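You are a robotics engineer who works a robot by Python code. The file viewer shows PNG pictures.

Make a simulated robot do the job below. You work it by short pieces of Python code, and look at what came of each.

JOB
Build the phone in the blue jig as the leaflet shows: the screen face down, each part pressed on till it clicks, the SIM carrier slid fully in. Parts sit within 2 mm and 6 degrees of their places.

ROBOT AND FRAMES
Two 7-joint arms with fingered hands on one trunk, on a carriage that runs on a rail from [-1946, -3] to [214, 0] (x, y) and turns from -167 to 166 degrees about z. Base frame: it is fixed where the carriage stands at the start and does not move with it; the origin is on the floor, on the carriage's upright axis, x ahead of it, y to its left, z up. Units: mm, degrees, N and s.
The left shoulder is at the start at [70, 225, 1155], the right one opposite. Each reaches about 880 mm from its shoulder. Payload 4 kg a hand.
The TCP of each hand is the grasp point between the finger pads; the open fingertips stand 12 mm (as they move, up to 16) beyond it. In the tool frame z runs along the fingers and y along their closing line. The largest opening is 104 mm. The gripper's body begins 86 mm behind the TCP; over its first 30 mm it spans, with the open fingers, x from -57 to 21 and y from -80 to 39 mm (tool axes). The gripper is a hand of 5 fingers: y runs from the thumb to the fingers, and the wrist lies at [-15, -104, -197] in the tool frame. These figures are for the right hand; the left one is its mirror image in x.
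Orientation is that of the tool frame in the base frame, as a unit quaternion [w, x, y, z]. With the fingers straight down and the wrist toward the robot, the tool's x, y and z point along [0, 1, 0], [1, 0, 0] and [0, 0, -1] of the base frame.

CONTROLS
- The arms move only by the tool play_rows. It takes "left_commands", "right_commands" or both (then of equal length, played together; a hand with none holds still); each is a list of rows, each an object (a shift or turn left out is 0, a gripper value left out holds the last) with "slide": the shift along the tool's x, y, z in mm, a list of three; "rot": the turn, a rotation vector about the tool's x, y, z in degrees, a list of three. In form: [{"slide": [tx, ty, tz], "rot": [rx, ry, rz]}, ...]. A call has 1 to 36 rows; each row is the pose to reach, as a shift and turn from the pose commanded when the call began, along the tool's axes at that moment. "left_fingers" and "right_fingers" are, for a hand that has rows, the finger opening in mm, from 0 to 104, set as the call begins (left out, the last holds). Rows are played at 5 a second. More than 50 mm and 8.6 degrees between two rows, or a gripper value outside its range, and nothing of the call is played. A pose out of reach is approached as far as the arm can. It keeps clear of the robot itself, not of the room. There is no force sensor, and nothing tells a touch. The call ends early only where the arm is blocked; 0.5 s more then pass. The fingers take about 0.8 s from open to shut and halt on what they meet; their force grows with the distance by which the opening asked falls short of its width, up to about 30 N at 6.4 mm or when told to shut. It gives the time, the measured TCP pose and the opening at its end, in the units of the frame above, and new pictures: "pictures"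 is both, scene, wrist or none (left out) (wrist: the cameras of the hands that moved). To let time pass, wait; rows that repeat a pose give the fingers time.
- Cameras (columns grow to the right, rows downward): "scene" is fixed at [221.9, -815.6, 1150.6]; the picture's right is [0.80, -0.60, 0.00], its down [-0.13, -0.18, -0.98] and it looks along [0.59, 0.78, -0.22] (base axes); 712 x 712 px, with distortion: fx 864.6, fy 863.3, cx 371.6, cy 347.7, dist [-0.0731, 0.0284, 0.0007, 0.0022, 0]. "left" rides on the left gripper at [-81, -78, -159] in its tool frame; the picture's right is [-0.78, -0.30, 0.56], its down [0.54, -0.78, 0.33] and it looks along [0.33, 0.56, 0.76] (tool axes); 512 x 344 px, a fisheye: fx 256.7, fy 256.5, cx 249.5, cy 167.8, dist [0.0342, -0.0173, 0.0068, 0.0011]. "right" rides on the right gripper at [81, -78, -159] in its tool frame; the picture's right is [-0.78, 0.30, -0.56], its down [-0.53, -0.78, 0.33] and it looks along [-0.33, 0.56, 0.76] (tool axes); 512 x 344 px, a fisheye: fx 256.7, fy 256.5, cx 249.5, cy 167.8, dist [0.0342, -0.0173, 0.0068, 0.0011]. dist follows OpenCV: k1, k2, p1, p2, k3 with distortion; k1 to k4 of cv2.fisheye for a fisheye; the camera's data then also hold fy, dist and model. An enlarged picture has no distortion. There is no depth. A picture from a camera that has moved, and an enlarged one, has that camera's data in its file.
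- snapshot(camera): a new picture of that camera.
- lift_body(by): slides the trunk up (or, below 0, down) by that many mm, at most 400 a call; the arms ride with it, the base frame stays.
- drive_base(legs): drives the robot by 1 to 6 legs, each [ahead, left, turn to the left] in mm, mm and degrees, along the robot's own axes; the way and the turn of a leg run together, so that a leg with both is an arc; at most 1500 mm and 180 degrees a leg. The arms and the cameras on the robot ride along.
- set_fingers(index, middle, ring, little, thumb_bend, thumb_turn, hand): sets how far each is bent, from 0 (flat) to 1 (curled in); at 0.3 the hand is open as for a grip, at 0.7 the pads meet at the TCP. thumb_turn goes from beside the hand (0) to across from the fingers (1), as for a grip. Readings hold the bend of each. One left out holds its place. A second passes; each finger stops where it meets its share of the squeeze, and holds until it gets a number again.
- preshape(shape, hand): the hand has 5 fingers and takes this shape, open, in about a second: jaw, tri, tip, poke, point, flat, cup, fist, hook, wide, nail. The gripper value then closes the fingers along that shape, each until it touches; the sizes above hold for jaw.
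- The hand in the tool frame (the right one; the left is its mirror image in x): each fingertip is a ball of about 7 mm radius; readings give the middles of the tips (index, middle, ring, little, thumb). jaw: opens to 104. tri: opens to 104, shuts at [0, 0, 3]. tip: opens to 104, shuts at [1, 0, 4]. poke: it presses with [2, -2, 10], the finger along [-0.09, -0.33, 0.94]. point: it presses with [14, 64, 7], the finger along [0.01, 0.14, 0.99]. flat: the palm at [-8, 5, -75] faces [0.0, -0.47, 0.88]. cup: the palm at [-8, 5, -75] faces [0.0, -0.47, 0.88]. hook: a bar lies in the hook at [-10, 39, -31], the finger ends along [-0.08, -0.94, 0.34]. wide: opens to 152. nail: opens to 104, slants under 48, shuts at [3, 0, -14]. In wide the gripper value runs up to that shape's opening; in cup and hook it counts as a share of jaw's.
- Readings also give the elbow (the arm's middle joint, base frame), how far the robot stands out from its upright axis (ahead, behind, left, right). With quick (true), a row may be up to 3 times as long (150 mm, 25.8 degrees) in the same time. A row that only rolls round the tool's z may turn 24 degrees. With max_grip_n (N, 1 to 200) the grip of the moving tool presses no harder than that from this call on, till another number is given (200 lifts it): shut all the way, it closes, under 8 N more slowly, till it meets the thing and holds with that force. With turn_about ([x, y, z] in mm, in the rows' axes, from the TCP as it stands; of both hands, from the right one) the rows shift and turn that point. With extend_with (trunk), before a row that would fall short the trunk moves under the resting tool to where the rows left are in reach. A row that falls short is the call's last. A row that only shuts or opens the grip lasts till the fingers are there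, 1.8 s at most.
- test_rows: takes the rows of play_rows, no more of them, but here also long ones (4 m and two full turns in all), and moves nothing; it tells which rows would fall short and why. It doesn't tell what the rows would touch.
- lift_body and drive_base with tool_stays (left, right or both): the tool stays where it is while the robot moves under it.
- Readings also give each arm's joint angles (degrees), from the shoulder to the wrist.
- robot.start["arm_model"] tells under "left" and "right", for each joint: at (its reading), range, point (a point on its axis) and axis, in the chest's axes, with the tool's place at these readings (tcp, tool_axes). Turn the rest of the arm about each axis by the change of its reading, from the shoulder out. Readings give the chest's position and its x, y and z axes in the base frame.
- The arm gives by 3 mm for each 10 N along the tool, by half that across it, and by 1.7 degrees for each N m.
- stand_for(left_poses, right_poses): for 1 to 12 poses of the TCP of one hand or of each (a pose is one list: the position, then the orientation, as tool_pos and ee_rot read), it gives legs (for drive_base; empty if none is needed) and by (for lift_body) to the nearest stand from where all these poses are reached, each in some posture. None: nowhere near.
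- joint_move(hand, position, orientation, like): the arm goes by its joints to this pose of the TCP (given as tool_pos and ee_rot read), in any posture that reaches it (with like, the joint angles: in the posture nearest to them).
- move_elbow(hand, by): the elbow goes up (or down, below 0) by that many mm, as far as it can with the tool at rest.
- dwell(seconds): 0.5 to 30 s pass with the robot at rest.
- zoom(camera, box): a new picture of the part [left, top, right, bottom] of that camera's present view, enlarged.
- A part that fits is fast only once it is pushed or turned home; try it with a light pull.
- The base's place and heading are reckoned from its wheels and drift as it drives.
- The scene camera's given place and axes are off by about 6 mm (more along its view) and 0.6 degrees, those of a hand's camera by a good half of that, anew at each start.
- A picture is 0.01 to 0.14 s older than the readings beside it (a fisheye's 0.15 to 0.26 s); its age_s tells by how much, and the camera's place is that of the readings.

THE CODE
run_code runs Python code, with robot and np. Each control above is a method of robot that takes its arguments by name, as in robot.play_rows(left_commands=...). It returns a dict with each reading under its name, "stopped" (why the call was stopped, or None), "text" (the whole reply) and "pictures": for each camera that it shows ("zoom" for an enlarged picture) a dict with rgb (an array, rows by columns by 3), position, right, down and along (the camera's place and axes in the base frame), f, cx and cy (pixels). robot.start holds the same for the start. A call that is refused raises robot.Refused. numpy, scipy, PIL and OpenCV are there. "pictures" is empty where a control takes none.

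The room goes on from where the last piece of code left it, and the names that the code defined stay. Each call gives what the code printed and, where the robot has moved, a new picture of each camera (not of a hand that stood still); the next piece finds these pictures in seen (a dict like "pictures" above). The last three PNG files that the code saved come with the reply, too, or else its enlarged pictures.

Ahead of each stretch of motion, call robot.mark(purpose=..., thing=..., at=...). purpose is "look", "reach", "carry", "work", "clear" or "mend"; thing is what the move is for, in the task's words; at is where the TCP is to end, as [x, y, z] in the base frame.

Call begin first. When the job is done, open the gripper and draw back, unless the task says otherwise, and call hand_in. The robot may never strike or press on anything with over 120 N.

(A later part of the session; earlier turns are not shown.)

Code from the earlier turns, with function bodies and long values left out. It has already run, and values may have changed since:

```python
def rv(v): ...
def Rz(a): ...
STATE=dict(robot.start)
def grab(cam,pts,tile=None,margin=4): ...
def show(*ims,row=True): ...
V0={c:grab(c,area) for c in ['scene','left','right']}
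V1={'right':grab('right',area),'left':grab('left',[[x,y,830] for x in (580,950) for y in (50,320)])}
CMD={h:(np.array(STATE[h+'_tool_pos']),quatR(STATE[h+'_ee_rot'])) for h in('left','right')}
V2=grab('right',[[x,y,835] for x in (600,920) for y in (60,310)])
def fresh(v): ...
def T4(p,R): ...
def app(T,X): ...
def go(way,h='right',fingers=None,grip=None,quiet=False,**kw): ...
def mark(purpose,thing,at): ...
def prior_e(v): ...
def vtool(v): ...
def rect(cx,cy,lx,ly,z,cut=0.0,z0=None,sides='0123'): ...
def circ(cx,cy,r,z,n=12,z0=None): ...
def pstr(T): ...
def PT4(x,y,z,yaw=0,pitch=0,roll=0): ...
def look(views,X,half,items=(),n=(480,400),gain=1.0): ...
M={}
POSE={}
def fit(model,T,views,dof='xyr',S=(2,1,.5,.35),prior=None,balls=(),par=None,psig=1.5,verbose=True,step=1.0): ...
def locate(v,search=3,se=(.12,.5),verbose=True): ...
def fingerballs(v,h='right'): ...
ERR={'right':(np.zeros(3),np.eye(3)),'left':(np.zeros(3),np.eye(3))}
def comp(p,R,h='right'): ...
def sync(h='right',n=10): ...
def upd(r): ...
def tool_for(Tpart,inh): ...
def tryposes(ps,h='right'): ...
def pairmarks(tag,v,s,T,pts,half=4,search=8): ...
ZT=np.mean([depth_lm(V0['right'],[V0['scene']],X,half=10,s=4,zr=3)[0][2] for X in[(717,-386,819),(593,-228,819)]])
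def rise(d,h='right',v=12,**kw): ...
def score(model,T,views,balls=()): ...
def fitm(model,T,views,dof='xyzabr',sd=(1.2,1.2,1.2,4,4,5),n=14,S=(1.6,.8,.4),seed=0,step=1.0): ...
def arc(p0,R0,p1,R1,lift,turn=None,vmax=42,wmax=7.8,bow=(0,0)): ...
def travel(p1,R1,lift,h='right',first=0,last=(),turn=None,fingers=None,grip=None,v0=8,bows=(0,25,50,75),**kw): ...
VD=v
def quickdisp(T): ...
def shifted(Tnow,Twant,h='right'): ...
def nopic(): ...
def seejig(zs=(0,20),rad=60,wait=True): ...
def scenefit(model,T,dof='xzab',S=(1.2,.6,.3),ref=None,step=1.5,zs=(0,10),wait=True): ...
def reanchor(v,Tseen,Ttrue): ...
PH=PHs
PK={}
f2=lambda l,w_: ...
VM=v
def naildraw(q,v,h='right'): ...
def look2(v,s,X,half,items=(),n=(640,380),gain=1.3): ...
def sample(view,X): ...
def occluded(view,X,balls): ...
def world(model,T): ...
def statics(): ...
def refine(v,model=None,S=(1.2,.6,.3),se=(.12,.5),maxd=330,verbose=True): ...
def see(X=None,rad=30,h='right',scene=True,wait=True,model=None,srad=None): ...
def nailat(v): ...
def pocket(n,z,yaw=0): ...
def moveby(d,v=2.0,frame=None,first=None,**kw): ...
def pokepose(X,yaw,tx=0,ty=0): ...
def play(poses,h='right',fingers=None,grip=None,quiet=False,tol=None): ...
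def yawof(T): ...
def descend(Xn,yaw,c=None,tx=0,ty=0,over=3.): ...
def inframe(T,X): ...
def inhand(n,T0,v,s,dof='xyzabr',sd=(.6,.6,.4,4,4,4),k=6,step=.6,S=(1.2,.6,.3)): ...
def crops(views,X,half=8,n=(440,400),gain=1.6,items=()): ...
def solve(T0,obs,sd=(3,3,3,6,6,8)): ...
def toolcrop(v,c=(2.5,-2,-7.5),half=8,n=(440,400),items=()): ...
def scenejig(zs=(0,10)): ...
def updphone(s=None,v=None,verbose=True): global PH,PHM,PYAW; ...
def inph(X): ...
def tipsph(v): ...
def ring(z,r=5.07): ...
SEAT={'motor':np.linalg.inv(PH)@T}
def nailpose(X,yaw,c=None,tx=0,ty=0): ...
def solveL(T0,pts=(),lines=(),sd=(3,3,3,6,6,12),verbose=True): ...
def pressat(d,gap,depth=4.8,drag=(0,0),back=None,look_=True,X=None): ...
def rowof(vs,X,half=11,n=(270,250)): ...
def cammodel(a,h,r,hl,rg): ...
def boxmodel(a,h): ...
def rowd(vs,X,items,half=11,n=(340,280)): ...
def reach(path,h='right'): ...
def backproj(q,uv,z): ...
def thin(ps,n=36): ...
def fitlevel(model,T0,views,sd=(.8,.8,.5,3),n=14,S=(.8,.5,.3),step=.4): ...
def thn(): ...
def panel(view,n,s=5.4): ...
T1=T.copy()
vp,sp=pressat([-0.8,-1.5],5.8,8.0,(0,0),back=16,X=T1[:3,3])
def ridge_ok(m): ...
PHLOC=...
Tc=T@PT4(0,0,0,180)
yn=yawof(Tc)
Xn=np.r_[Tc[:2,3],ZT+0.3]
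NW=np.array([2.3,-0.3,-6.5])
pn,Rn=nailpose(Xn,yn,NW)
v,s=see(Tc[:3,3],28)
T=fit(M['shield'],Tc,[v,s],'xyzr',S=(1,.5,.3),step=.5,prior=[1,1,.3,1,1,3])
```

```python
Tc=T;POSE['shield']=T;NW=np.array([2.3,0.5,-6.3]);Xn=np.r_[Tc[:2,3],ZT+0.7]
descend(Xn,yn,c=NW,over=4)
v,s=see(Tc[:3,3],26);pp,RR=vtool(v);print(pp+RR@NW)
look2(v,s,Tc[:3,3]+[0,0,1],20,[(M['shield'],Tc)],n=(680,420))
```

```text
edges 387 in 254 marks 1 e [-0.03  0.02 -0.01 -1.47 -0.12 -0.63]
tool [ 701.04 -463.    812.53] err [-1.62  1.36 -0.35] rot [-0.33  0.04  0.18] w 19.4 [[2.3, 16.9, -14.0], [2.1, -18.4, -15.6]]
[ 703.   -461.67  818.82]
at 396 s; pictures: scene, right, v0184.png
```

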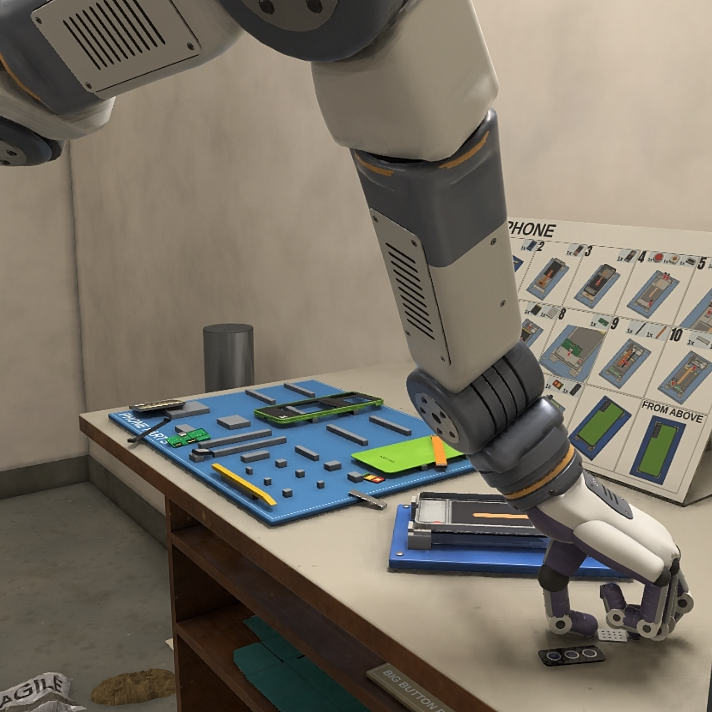

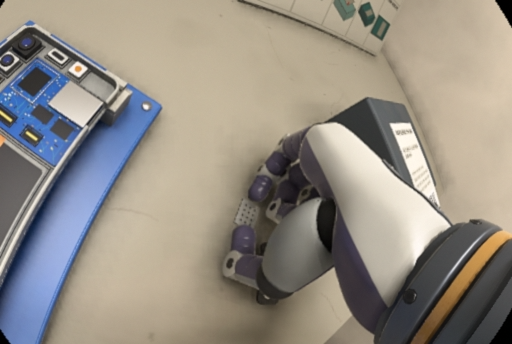

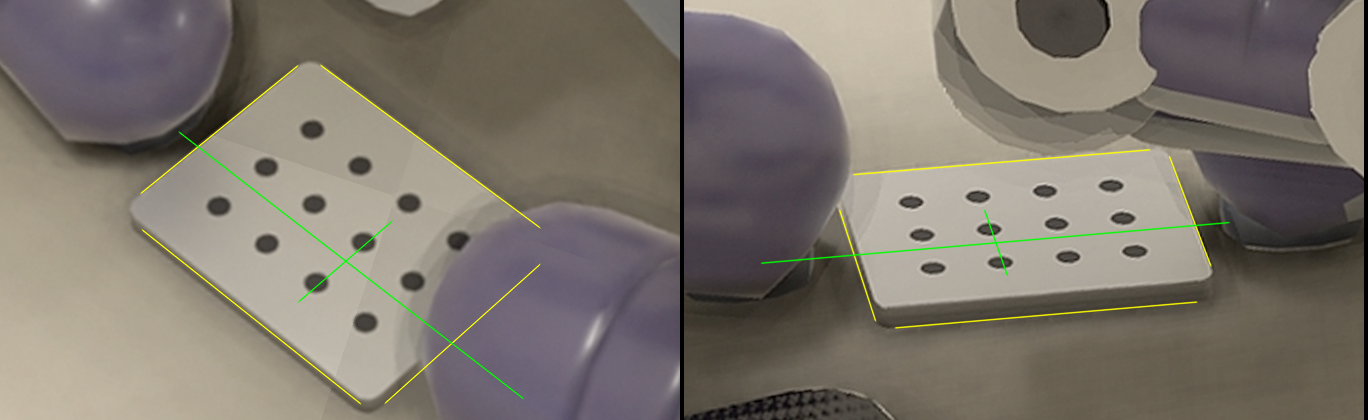

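```python
play([CMD['right']],fingers=0,grip=4,quiet=True)
FEN=app(SEAT['board'],[8.55,14.6,0]);print(FEN)
mark('carry','shield can',app(PH,FEN)+[0,0,-4])
p,R=CMD['right'];go([(p+[0,0,3],R,1.5),(p+[0,0,9],R,3)],quiet=True)
v,s=see(Tc[:3,3]+[0,0,8],26)
T0=Tc.copy();T0[2,3]+=8.2
T=fitlevel(M['shield'],T0,[v,s],sd=(.7,.7,.6,2),n=8,step=.5);INH=np.linalg.inv(T4(*vtool(v)))@T;print(pstr(INH))
look2(v,s,T[:3,3]+[0,0,1],20,[(M['shield'],T)],n=(680,420))
```

```text
[55.33  5.09  1.85]
edges 400 in 280 marks 1 e [-0.01  0.01 -0.   -1.67  0.26 -0.4 ]
tool [ 701.44 -463.44  821.64] err [-1.22  0.92 -0.24] rot [-0.35  0.01  0.2 ] w 15.0 [[2.4, 14.9, -12.5], [3.1, -15.6, -15.5]]
scores [43, 42, 42, 41, 38]
fit p [702.84 -462.22 828.45] yaw -45.8 pitch 0.0 roll 0.0 pts [42, 75] in [39, 44] med 0.05 
fit p [702.85 -462.23 828.48] yaw -46.0 pitch 0.8 roll -0.3 pts [41, 77] in [39, 44] med 0.03 
p [1.83 0.20 -6.84] yaw 92.1 pitch -1.0 roll 179.8
at 399 s; pictures: scene, right, v0185.png
```

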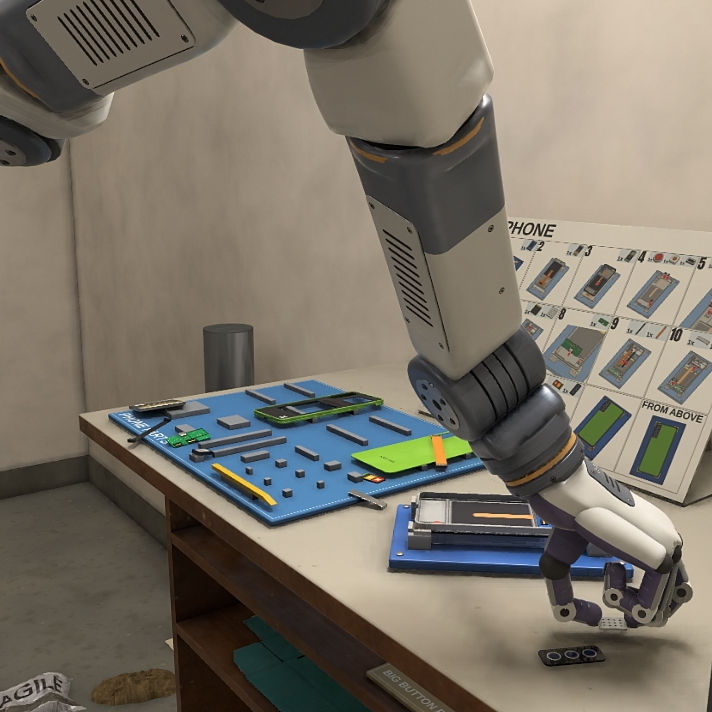

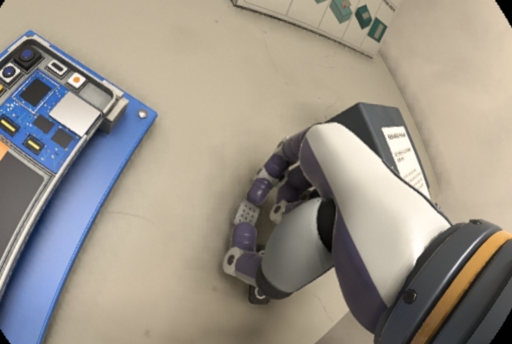

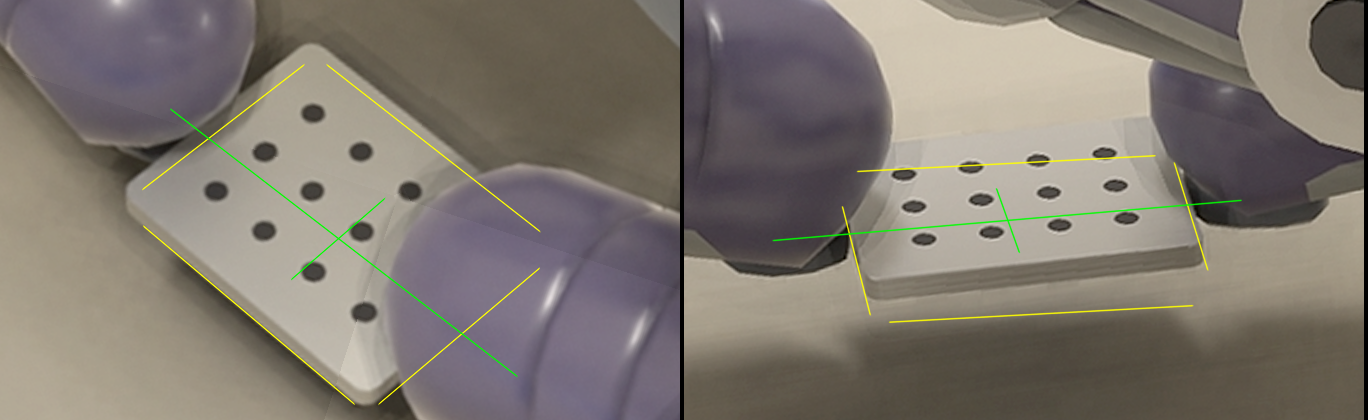

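```python
M['shield0']=M['shield'][:4]
def shm(dx,dy): return rect(0,0,19.85,15.4,0,cut=1,z0=-1.7)+sum([circ(i*dx,j*dy,.68,0,6) for i in(-1.5,-.5,.5,1.5) for j in(-1,0,1)],[])
T0=T.copy();T0[2,3]+=1.7;T0=T0@PT4(0,0,0,1.5)
T,pp_=fit(shm,T0,[v,s],'xyzabr',par=[4.0,3.85],S=(.7,.5,.3),step=.4,psig=.1)
M['shield']=shm(*pp_);INH=np.linalg.inv(T4(*vtool(v)))@T;print(pstr(INH))
look2(v,s,T[:3,3]+[0,0,1],20,[(M['shield'],T)],n=(680,420))
```

```text
fit p [702.67 -461.72 830.35] yaw -44.7 pitch -1.9 roll 0.4 pts [122, 151] in [80, 145] med 0.03 [4.   3.96]
p [2.07 -0.28 -8.72] yaw 90.8 pitch 1.7 roll -179.4
at 399 s; pictures: v0186.png
```

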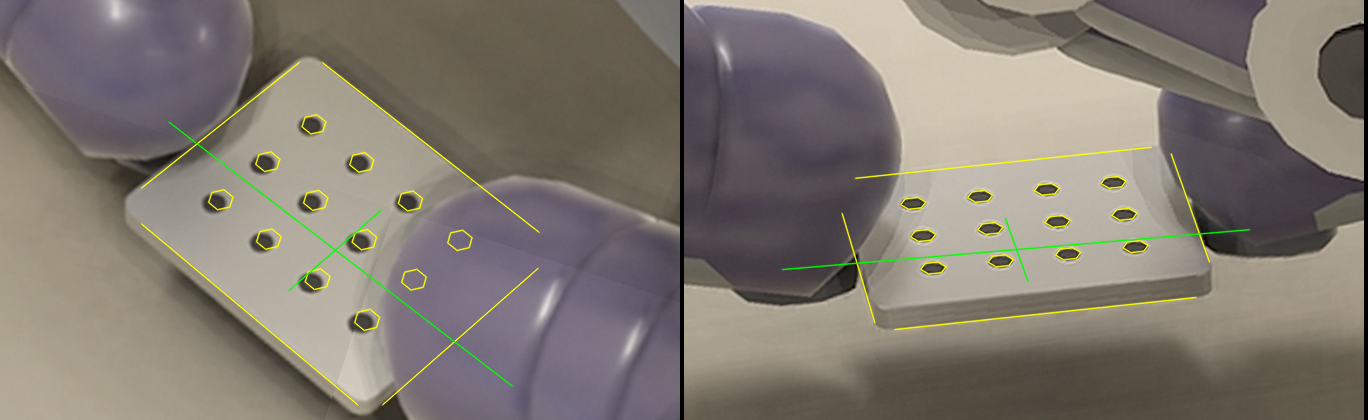

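```python
PK['shield']=(FEN[0],FEN[1]);Tw=pocket('shield',10.5,-0.2);pg,Rg=tool_for(Tw,INH)
ERR['right']=(np.array([-1.8,0.3,-0.9]),np.eye(3))
travel(*comp(pg+[0,0,8],Rg),872,first=22,v0=8,last=[comp(pg,Rg)+(4,)],vmax=26)
v,s=see(Tw[:3,3],28)
Tp=T4(*vtool(v))@INH;print(pstr(np.linalg.inv(PH)@Tp))
T=fit(M['shield'],Tp,[v,s],'xyzabr',S=(.7,.5,.3),step=.4,prior=[1,1,1,3,3,3]);INH=np.linalg.inv(T4(*vtool(v)))@T;print(pstr(np.linalg.inv(PH)@T),pstr(INH))
def fence(a,b,z): return rect(0,0,a,b,z,cut=.6)
Tf=pocket('shield',1.84,-.2)
look2(v,s,T[:3,3]+[0,0,-4],22,[(M['shield'],T),(fence(21.5,17.6,.9),Tf)],n=(680,560))
```

```text
t 401.5 right at [ 798.4 -339.8  851.8] err [1.95 0.39 0.84] rot err [-0.07 -0.35  0.09] w 15.0 tips [2.4, 14.9, -12.5] [3.1, -15.6, -15.5]
edges 577 in 385 marks 5 e [ 0.04  0.01  0.02 -2.02 -0.94 -0.49]
tool [ 795.44 -340.6   850.66] err [-1.01 -0.41 -0.3 ] rot [-0.08 -0.27  0.11] w 15.0 [[2.4, 14.9, -12.5], [3.1, -15.6, -15.5]]
p [56.35 5.07 11.11] yaw -0.1 pitch -0.3 roll 0.1
fit p [796.99 -338.99 859.58] yaw -42.2 pitch -0.5 roll 0.1 pts [120, 175] in [91, 168] med 0.04 
p [56.50 5.18 11.31] yaw -0.2 pitch -0.5 roll 0.1 p [2.17 -0.13 -8.93] yaw 90.9 pitch 1.9 roll -179.5
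at 402 s; pictures: scene, right, v0187.png
```

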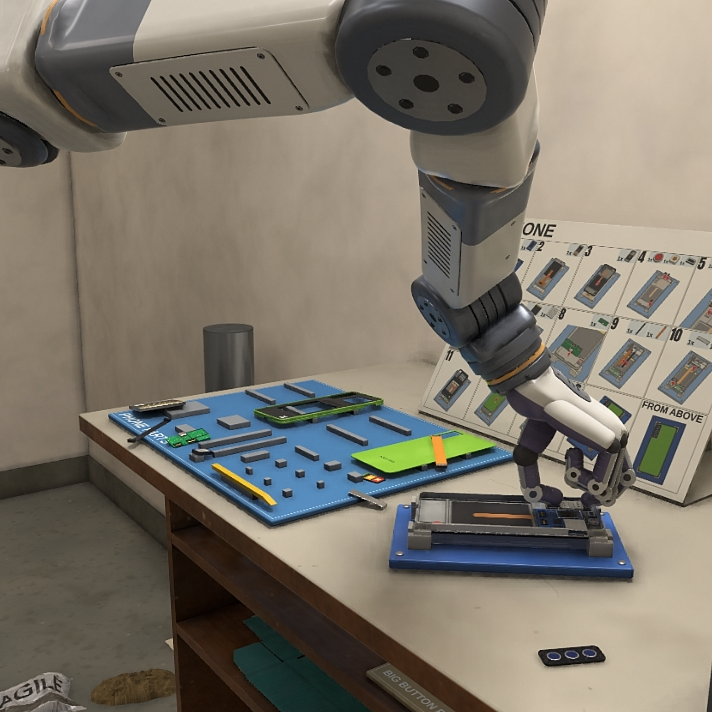

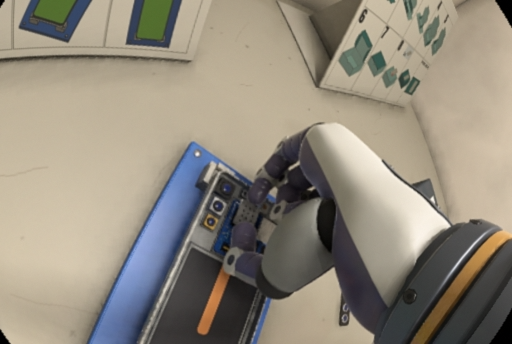

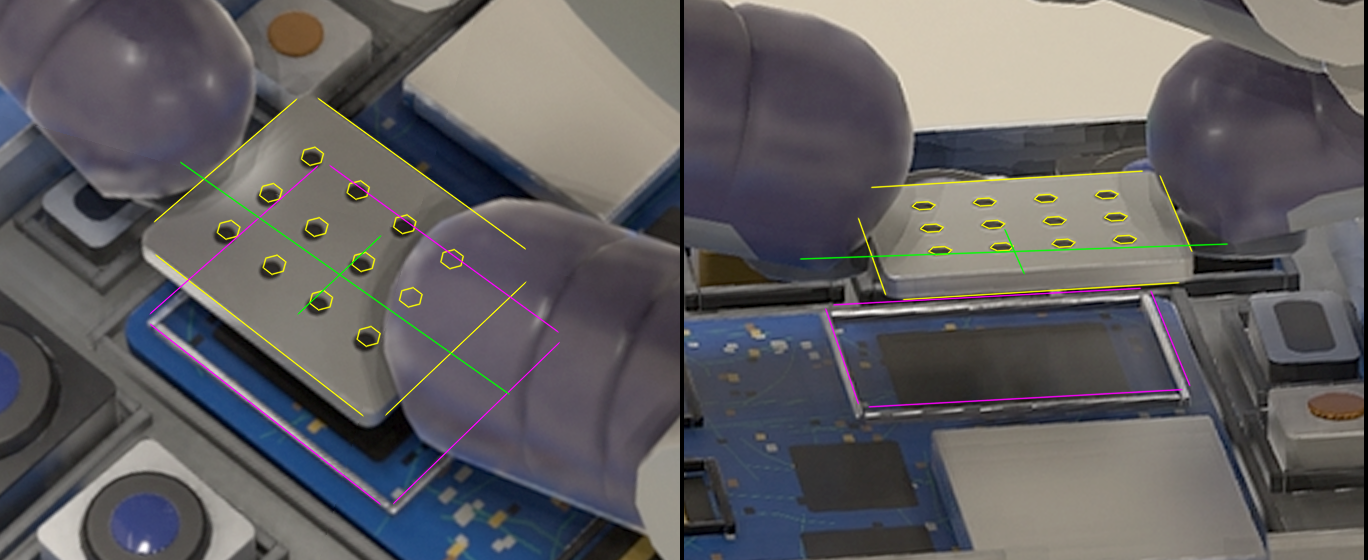

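```python
moveby([-1.25,-0.1,-5.6],v=1.4,first=-2)
v,s=see(Tw[:3,3]-[0,0,5],24)
Tp=T4(*vtool(v))@INH
T=fit(M['shield'],Tp,[v,s],'xyzabr',S=(.6,.4,.3),step=.4,prior=[1,1,1,3,3,3]);print(pstr(np.linalg.inv(PH)@Tp),pstr(np.linalg.inv(PH)@T))
look2(v,s,T[:3,3]+[0,0,-2],18,[(M['shield'],T),(fence(21.5,17.3,.9),Tf)],n=(680,500))
```

```text
edges 546 in 377 marks 5 e [ 0.01 -0.    0.01 -1.95 -0.69 -0.42]
tool [ 794.55 -340.08  845.29] err [-0.91 -0.65 -0.07] rot [-0.22 -0.49  0.07] w 14.9 [[2.4, 14.9, -12.5], [3.1, -15.6, -15.5]]
fit p [795.82 -338.26 854.28] yaw -41.9 pitch -2.0 roll 0.6 pts [126, 179] in [79, 148] med 0.05 
p [55.45 4.96 5.94] yaw -0.3 pitch -0.7 roll 0.1 p [55.15 4.93 6.01] yaw 0.0 pitch -2.0 roll 0.6
at 404 s; pictures: scene, right, v0188.png
```

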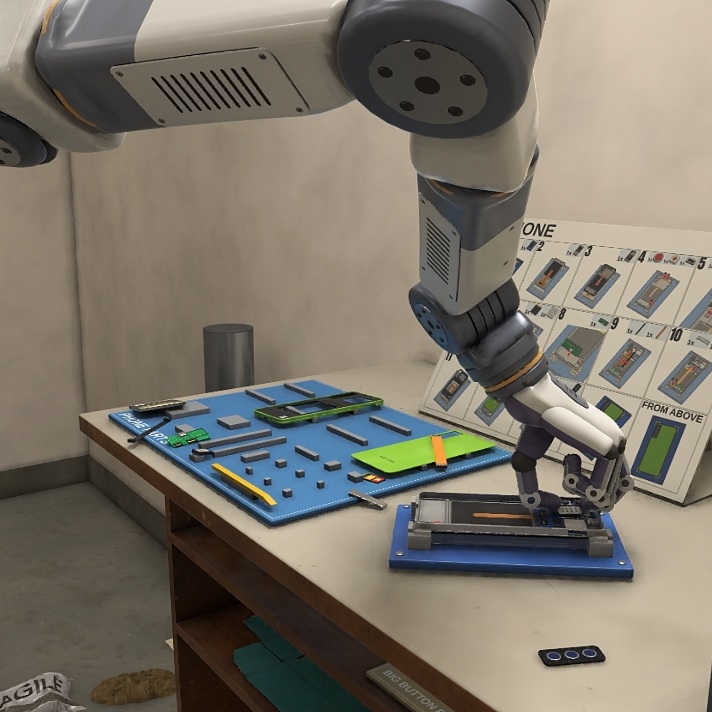

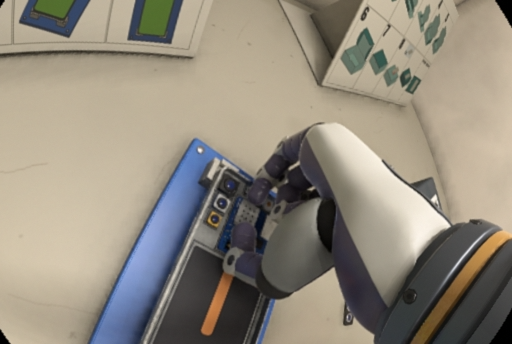

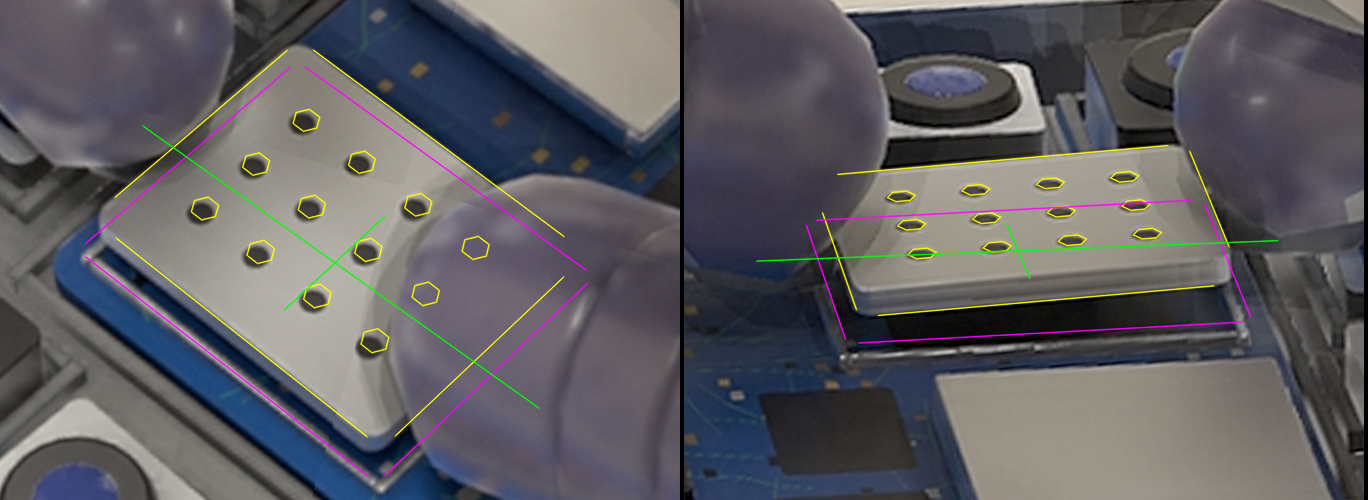

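```python
play([CMD['right']]*2,fingers=20,quiet=True)
Xl=app(PH,[55.25,5.0,4.7]);p,R=CMD['right'];R2=R@rv([-2,0,0])
TH=thn();pt=Xl+[0,0,4.5]-R2@TH-ERR['right'][0]
mark('work','shield can',pt-[0,0,6])
go([(p+[0,0,5.5],R,3),(pt,R2,6)],quiet=True)
v,s=see(Xl,24);pp,RR=vtool(v);print(inph(pp+RR@TH))
T=fitm(M['shield'],pocket('shield',4.6),[v,s],'xyzr',sd=(.5,.5,.4,0,0,1.5),n=8,S=(.7,.5,.3),step=.4);print(pstr(np.linalg.inv(PH)@T))
look([v,s],T[:3,3]+[0,0,0],18,[(M['shield'],T),(circ(0,0,4,0),T4(pp+RR@TH,np.eye(3)))],n=(680,500),gain=1.3)
```

```text
edges 632 in 465 marks 5 e [ 0.08 -0.05  0.01 -1.77 -0.27 -0.72]
tool [ 806.05 -350.79  849.35] err [-1.64 -0.31 -1.59] rot [ 0.19 -0.25  0.16] w 20.7 [[2.2, 18.3, -14.1], [3.6, -18.3, -15.3]]
[54.46  4.68  7.67]
scores [134, 134, 134, 133, 129]
fit p [795.82 -338.28 852.55] yaw -41.4 pitch 0.0 roll 0.0 pts [86, 202] in [61, 167] med 0.04 
p [55.16 4.92 4.28] yaw 0.6 pitch 0.0 roll 0.0
at 407 s; pictures: scene, right, v0189.png
```

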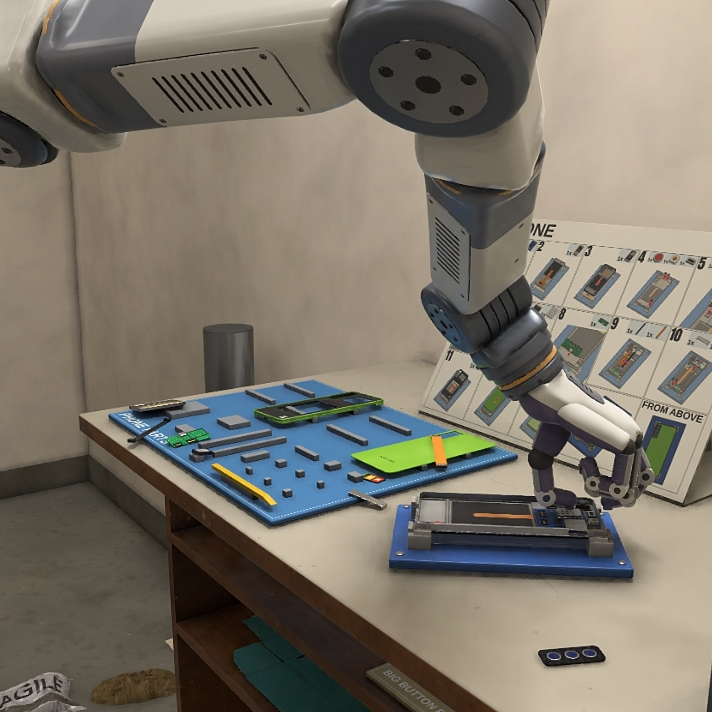

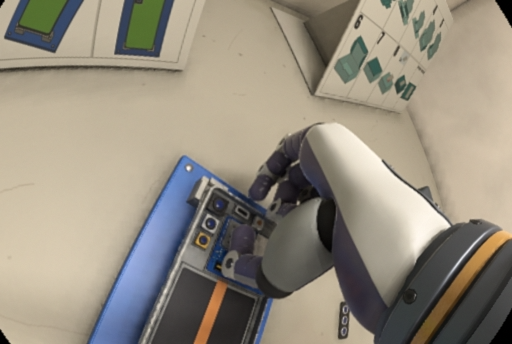

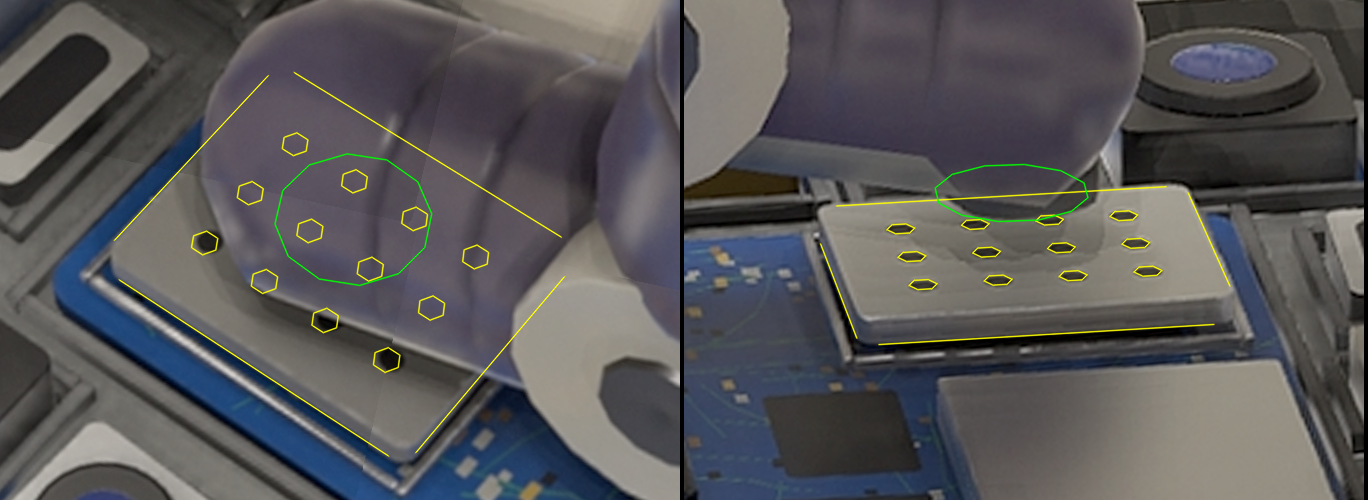

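```python
T1=T.copy()
vp,sp=pressat([0,0.4],3.5,7.0,(0,0),back=16,X=T1[:3,3])
sj=updphone()
v,s=see(T1[:3,3]+[0,0,2],24)
T=fitm(M['shield'],pocket('shield',3.7),[v,s],'xyzr',sd=(.3,.3,.6,0,0,1),n=8,S=(.6,.4,.3),step=.4);print(pstr(np.linalg.inv(PH)@T))
Q=crops([vp,sp,v,s],T1[:3,3],15,(340,300),items=[(M['shield0'],T)])
```

```text
edges 601 in 426 marks 5 e [-0.01 -0.08 -0.02 -2.75 -0.62 -0.29]
tool [ 805.89 -348.51  842.71] err [-2.07  1.68  2.27] rot [ 0.23 -0.26  0.25] w 20.4 [[2.2, 18.3, -14.1], [2.4, -17.1, -16.2]]
phone moved p [-0.67 0.75 0.00] yaw 0.0 pitch 0.0 roll 0.0 | from first p [-0.10 0.52 0.00] yaw -0.0 pitch 0.0 roll 0.0
edges 649 in 496 marks 6 e [ 0.02  0.01  0.05 -1.69 -1.09 -1.07]
tool [ 807.03 -349.66  862.9 ] err [-0.92  0.53 -0.54] rot [ 0.16 -0.28  0.16] w 21.7 [[2.2, 18.3, -14.1], [3.5, -17.6, -15.1]]
scores [134, 134, 119, 115, 101]
fit p [795.86 -336.95 851.37] yaw -42.5 pitch 0.0 roll 0.0 pts [143, 220] in [96, 131] med 0.07 
p [54.97 5.18 3.10] yaw -0.5 pitch 0.0 roll 0.0
at 412 s; pictures: scene, right, v0190.png
```

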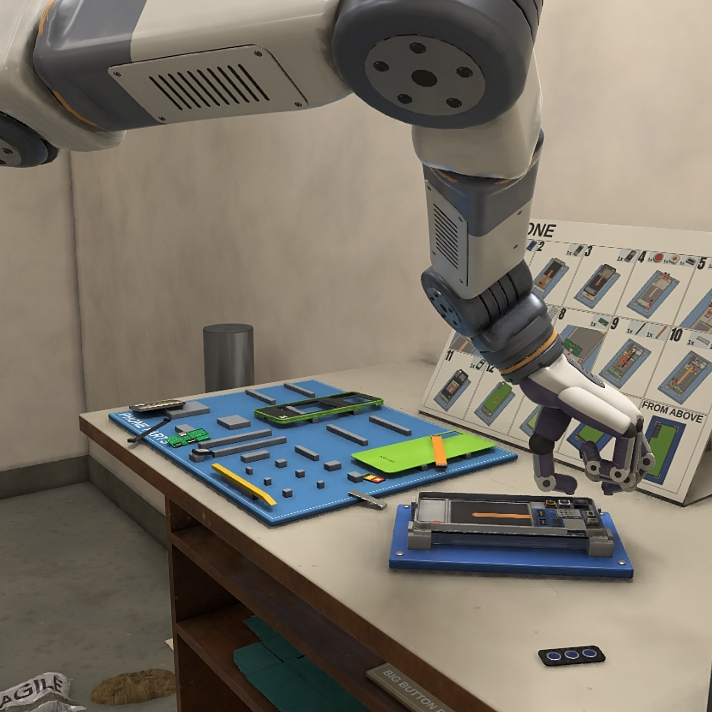

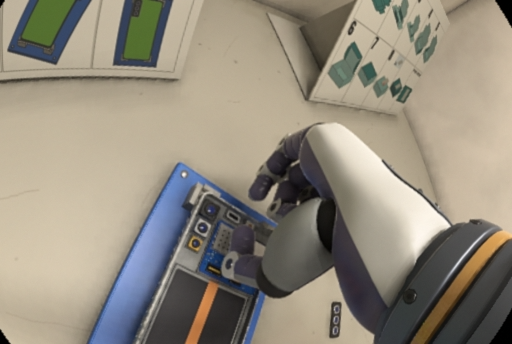

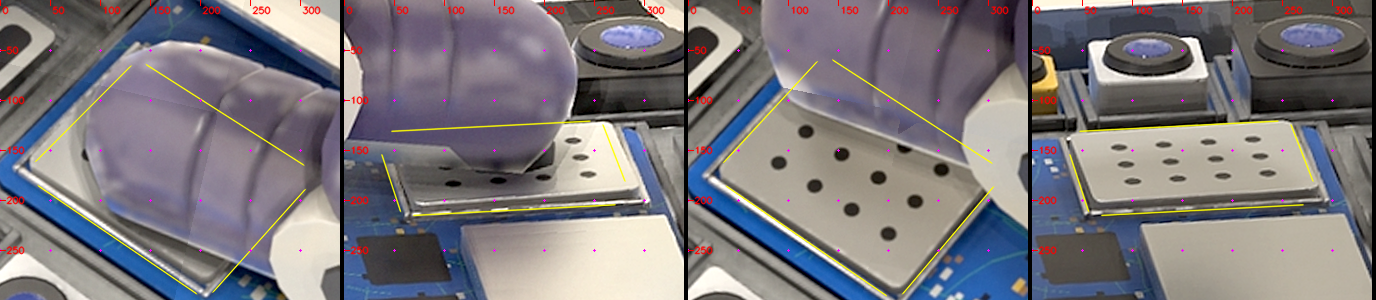

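```python
SEAT['shield']=np.linalg.inv(PH)@T
Xb_=np.array([659,268,835.])
sc=fresh(grab('scene',[Xb_+[a_,b_,c_] for a_ in(-50,50) for b_ in(-50,50) for c_ in(-10,10)]+[[580,150,825],[600,40,830],[670,40,830]]))
vs=[V2,V1['left'],V0['left'],VD,VM]
show(rowof(vs[:3],Xb_,55,(450,450)),rowof([VD,VM,sc],Xb_,55,(450,450)),row=False)
```

```text
at 412 s; pictures: v0191.png
```

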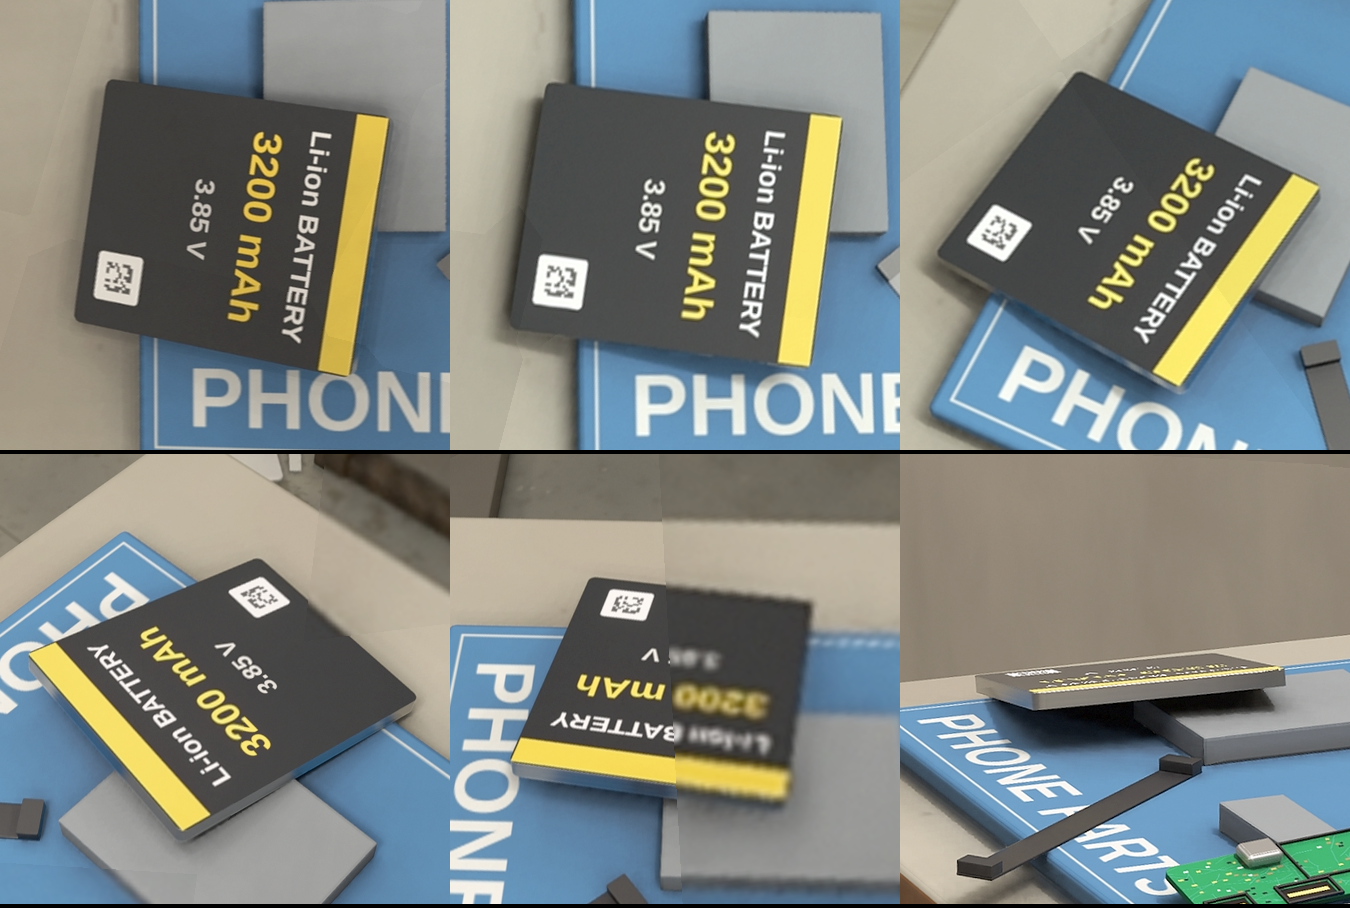

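```python
def batm(L,W,h,b1): return rect(0,0,L,W,0,cut=2,z0=-h)+[(np.array([b1,-W/2+1,0]),np.array([b1,W/2-1,0]),None)]
T0=T4([658.5,268,836.6],rv([-12.8,0,0])@Rz(-98.5))
T=fitm(batm(74,62,4.2,29),T0,[V2,VD,sc],'xyzabr',sd=(1.2,1.2,.8,1,1,1),n=8,S=(2,1,.5))
T,pb_=fit(batm,T,[V2,VD,sc,V1['left']],'xyzabr',par=[74,62,4.2,29],S=(1.5,.8,.4,.3))
M['batt']=batm(*pb_);POSE['batt']=T
show(rowd([V2,VD,sc],T[:3,3],[(M['batt'],T)],52,(450,450)))
for c_ in([37,31],[37,-31],[-37,31],[-37,-31],[0,31],[0,-31],[-15,31],[-15,-31]): print(c_,app(T,c_+[0]))
```

```text
scores [636, 636, 636, 636, 635]
fit p [659.44 267.94 836.72] yaw -99.2 pitch -11.9 roll 1.9 pts [307, 309, 190] in [245, 259, 136] med 0.07 
fit p [659.43 268.03 836.75] yaw -99.2 pitch -11.9 roll 2.0 pts [289, 304, 184, 272] in [275, 288, 171, 154] med 0.04 [73.65 62.01  4.42 29.12]
[37, 31] [684.26 227.55 845.43]
[37, -31] [623.02 237.02 843.33]
[-37, 31] [695.83 299.03 830.17]
[-37, -31] [634.6  308.5  828.06]
[0, 31] [690.05 263.29 837.8 ]
[0, -31] [628.81 272.76 835.69]
[-15, 31] [692.39 277.78 834.7 ]
[-15, -31] [631.15 287.25 832.6 ]
at 412 s; pictures: v0192.png
```

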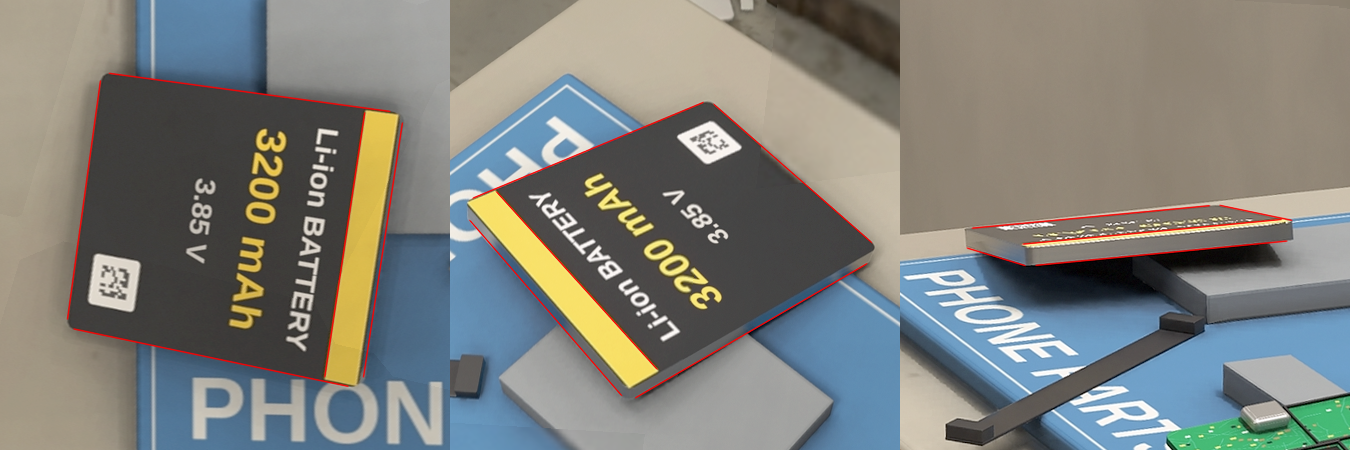

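```python
Tc=POSE['batt']
# tool in the battery's frame: tool y = -x of the battery, z down
GB=T4([0,0,4.2],np.array([[0,-1,0],[-1,0,0],[0,0,-1.]]))
Tt=Tc@GB;pg,Rg=Tt[:3,3],Tt[:3,:3];print(np.linalg.det(Rg),pg,Rg[:,1])
mark('reach','battery',pg)
ERR['right']=(np.array([-0.3,0,-1.0]),np.eye(3))
p,R=CMD['right']
ps=arc(p,R,pg-Rg[:,2]*40,Rg,935,turn=123);print(len(ps),reach(ps+[(pg,Rg)]))
rise(14,v=14)
upd(robot.preshape(shape='tri',hand='right'))
travel(*comp(pg-Rg[:,2]*38,Rg),930,last=[comp(pg-Rg[:,2]*20,Rg)+(9,)],fingers=86,turn=123)
v,s=see(Tc[:3,3],55,srad=50)
T=fit(M['batt'],Tc,[v,s],'xyzabr',S=(1,.5,.3),prior=[.6,.6,.4,.5,.5,.5])
pp,RR=vtool(v);print([ (np.linalg.inv(T)@np.r_[pp+RR@f,1])[:3] for f in STATE['right_fingertips']])
look([v,s],T[:3,3]+[0,0,6],62,[(M['batt'],T)],n=(680,560),gain=1.4)
```

```text
1.0 [659.42 268.9  840.85] [ 0.16  0.97 -0.21]
19 ok
t 418.3 right at [659.9 273.5 860.6] err [ 0.21  0.41 -0.81] rot err [-0.16 -0.25 -0.21] w 87.2 tips [8.7, 50.8, 3.8] [-0.3, -51.1, 2.9]
edges 94 in 82 marks 4 e [ 0.01  0.08 -0.04 -0.03  0.4  -0.14]
tool [659.98 273.41 860.38] err [ 0.28  0.33 -1.03] rot [-0.03 -0.19 -0.19] w 87.2 [[8.7, 50.8, 3.8], [-0.3, -51.1, 2.9]]
fit p [659.29 268.20 836.73] yaw -99.1 pitch -11.9 roll 1.8 pts [223, 193] in [208, 177] med 0.03 
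[array([-51.12,  -7.8 ,  20.33]), array([-50.32,  10.19,  20.53]), array([ 6.31, 25.68, 79.55]), array([ 7.86, 36.34, 86.61]), array([50.83,  0.66, 21.35])]
at 419 s; pictures: scene, right, v0193.png
```

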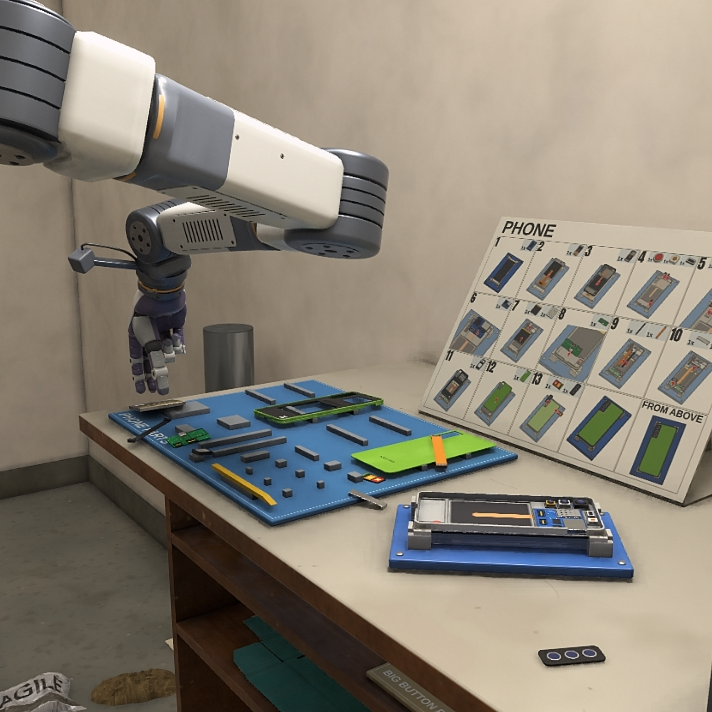

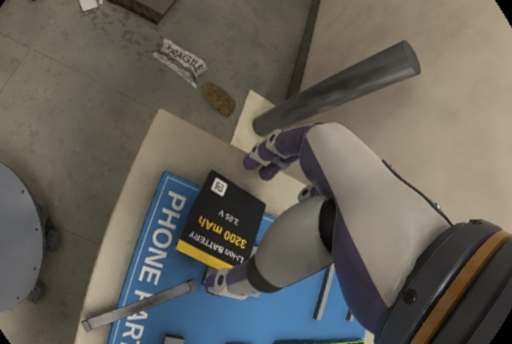

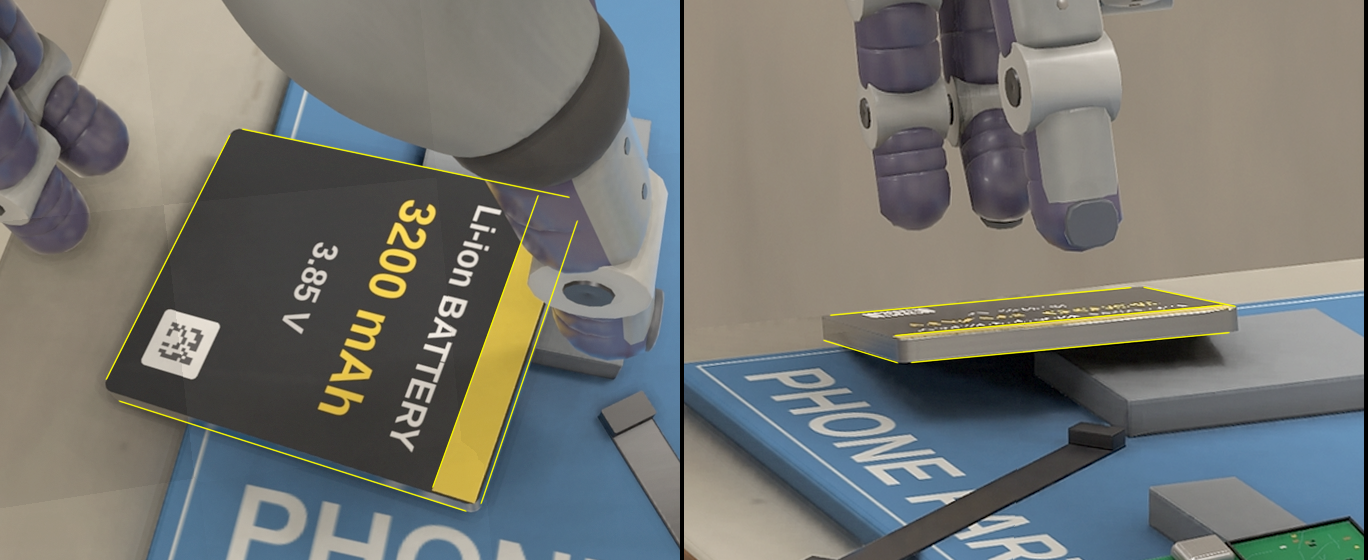

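```python
Tc=T;POSE['batt']=T
GB[2,3]=3.9;Tt=Tc@GB;pg,Rg=Tt[:3,3],Tt[:3,:3]
go([comp(pg-Rg[:,2]*5,Rg)+(6,),comp(pg,Rg)+(2,)],fingers=82.5,quiet=True)
play([CMD['right']]*2,fingers=0,grip=7,quiet=True)
v,s=see(Tc[:3,3],55,srad=50)
T=fit(M['batt'],Tc,[v,s],'xyzabr',S=(2,1,.5,.3),prior=[2,2,1,1,1,2])
pp,RR=vtool(v);print([ (np.linalg.inv(T)@np.r_[pp+RR@f,1])[:3] for f in STATE['right_fingertips']])
INH=np.linalg.inv(T4(pp,RR))@T;print(pstr(INH))
look([v,s],T[:3,3]+[0,0,3],58,[(M['batt'],T)],n=(680,560),gain=1.4)
```

```text
edges 52 in 46 marks 4 e [-0.    0.04  0.01  1.22  0.25  0.  ]
tool [659.43 269.53 841.98] err [0.41 0.84 0.4 ] rot [ 0.2  -0.08  0.15] w 68.2 [[8.7, 40.6, 3.2], [0.7, -42.5, 3.4]]
fit p [660.52 267.57 836.79] yaw -99.3 pitch -11.5 roll 1.8 pts [146, 138] in [112, 118] med 0.03 
[array([-41.18, -10.33,   2.2 ]), array([-41.15,   6.97,   1.49]), array([ 6.25, 23.69, 67.87]), array([ 6.33, 35.1 , 73.66]), array([41.83, -1.5 ,  2.16])]
p [-1.22 -0.68 5.47] yaw -89.4 pitch -0.1 roll -180.0
at 422 s; pictures: scene, right, v0194.png
```

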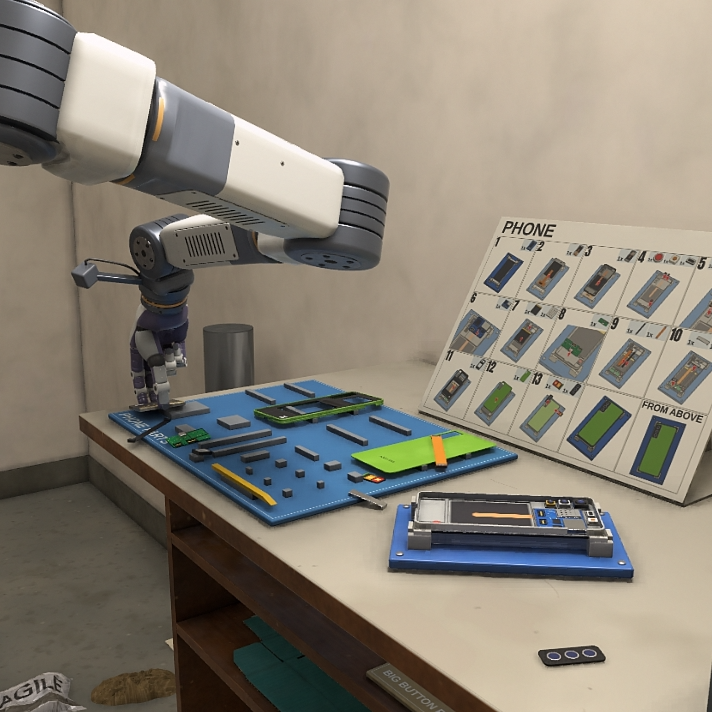

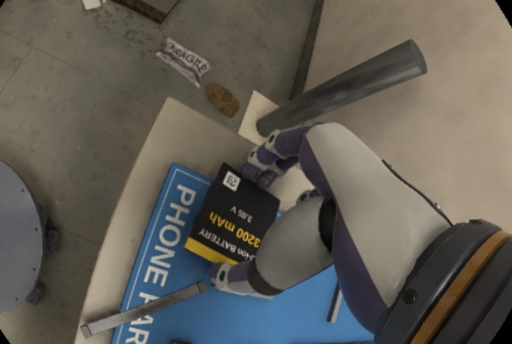

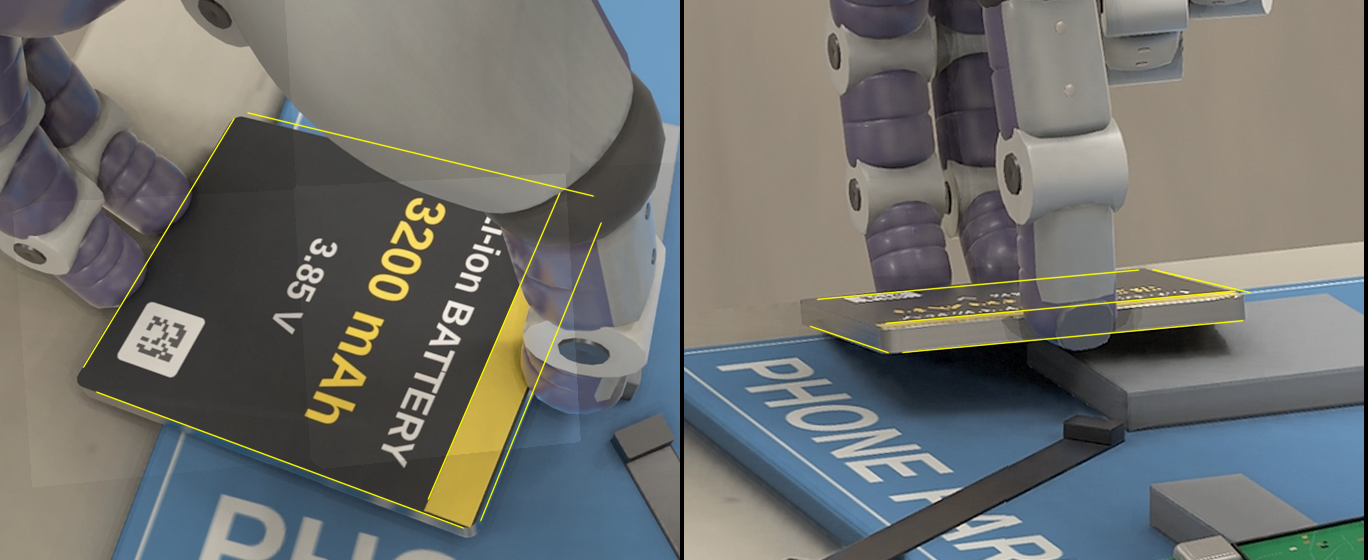

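```python
mark('carry','battery',app(PH,[PK['batt'][0],PK['batt'][1],12]))
p,R=CMD['right'];go([(p-R[:,2]*8,R,2.7)],quiet=True)
v1,s1=v,s
v,s=see(Tc[:3,3]+[0,0,6],55,srad=50)
T0=Tc.copy();T0[:3,3]-=R[:,2]*6.5
T=fitm(M['batt'],T0,[v,s],'xyzabr',sd=(.8,.8,.8,.7,.7,.7),n=6,S=(1.5,.7,.4))
pp,RR=vtool(v);print([ (np.linalg.inv(T)@np.r_[pp+RR@f,1])[:3] for f in STATE['right_fingertips']])
INH=np.linalg.inv(T4(pp,RR))@T;print(pstr(INH))
look([v,s],T[:3,3]+[0,0,3],58,[(M['batt'],T)],n=(680,500),gain=1.4)
show(toolcrop(v1,(0,35,5),22,(600,400))['rgb'],toolcrop(v,(0,35,5),22,(600,400))['rgb'])
```

```text
edges 75 in 70 marks 3 e [-0.01  0.06 -0.02  0.86 -1.07 -0.16]
tool [659.92 270.98 848.88] err [ 0.87  0.63 -0.52] rot [ 0.2  -0.03  0.14] w 25.8 [[8.6, 19.5, 4.3], [0.0, -20.2, 3.2]]
scores [81, 70, 64, 60, 59]
fit p [657.86 269.08 842.09] yaw -96.3 pitch -13.6 roll -0.2 pts [54, 88] in [27, 43] med 0.13 
[array([-20.44,  -5.84,   3.27]), array([-18.42,  11.34,   5.59]), array([ 9.68, 25.57, 62.15]), array([11.39, 36.15, 69.84]), array([19.61,  1.03,  3.25])]
p [1.95 -0.76 7.05] yaw -92.5 pitch 1.8 roll 178.7
at 425 s; pictures: scene, right, v0195.png, v0196.png
```

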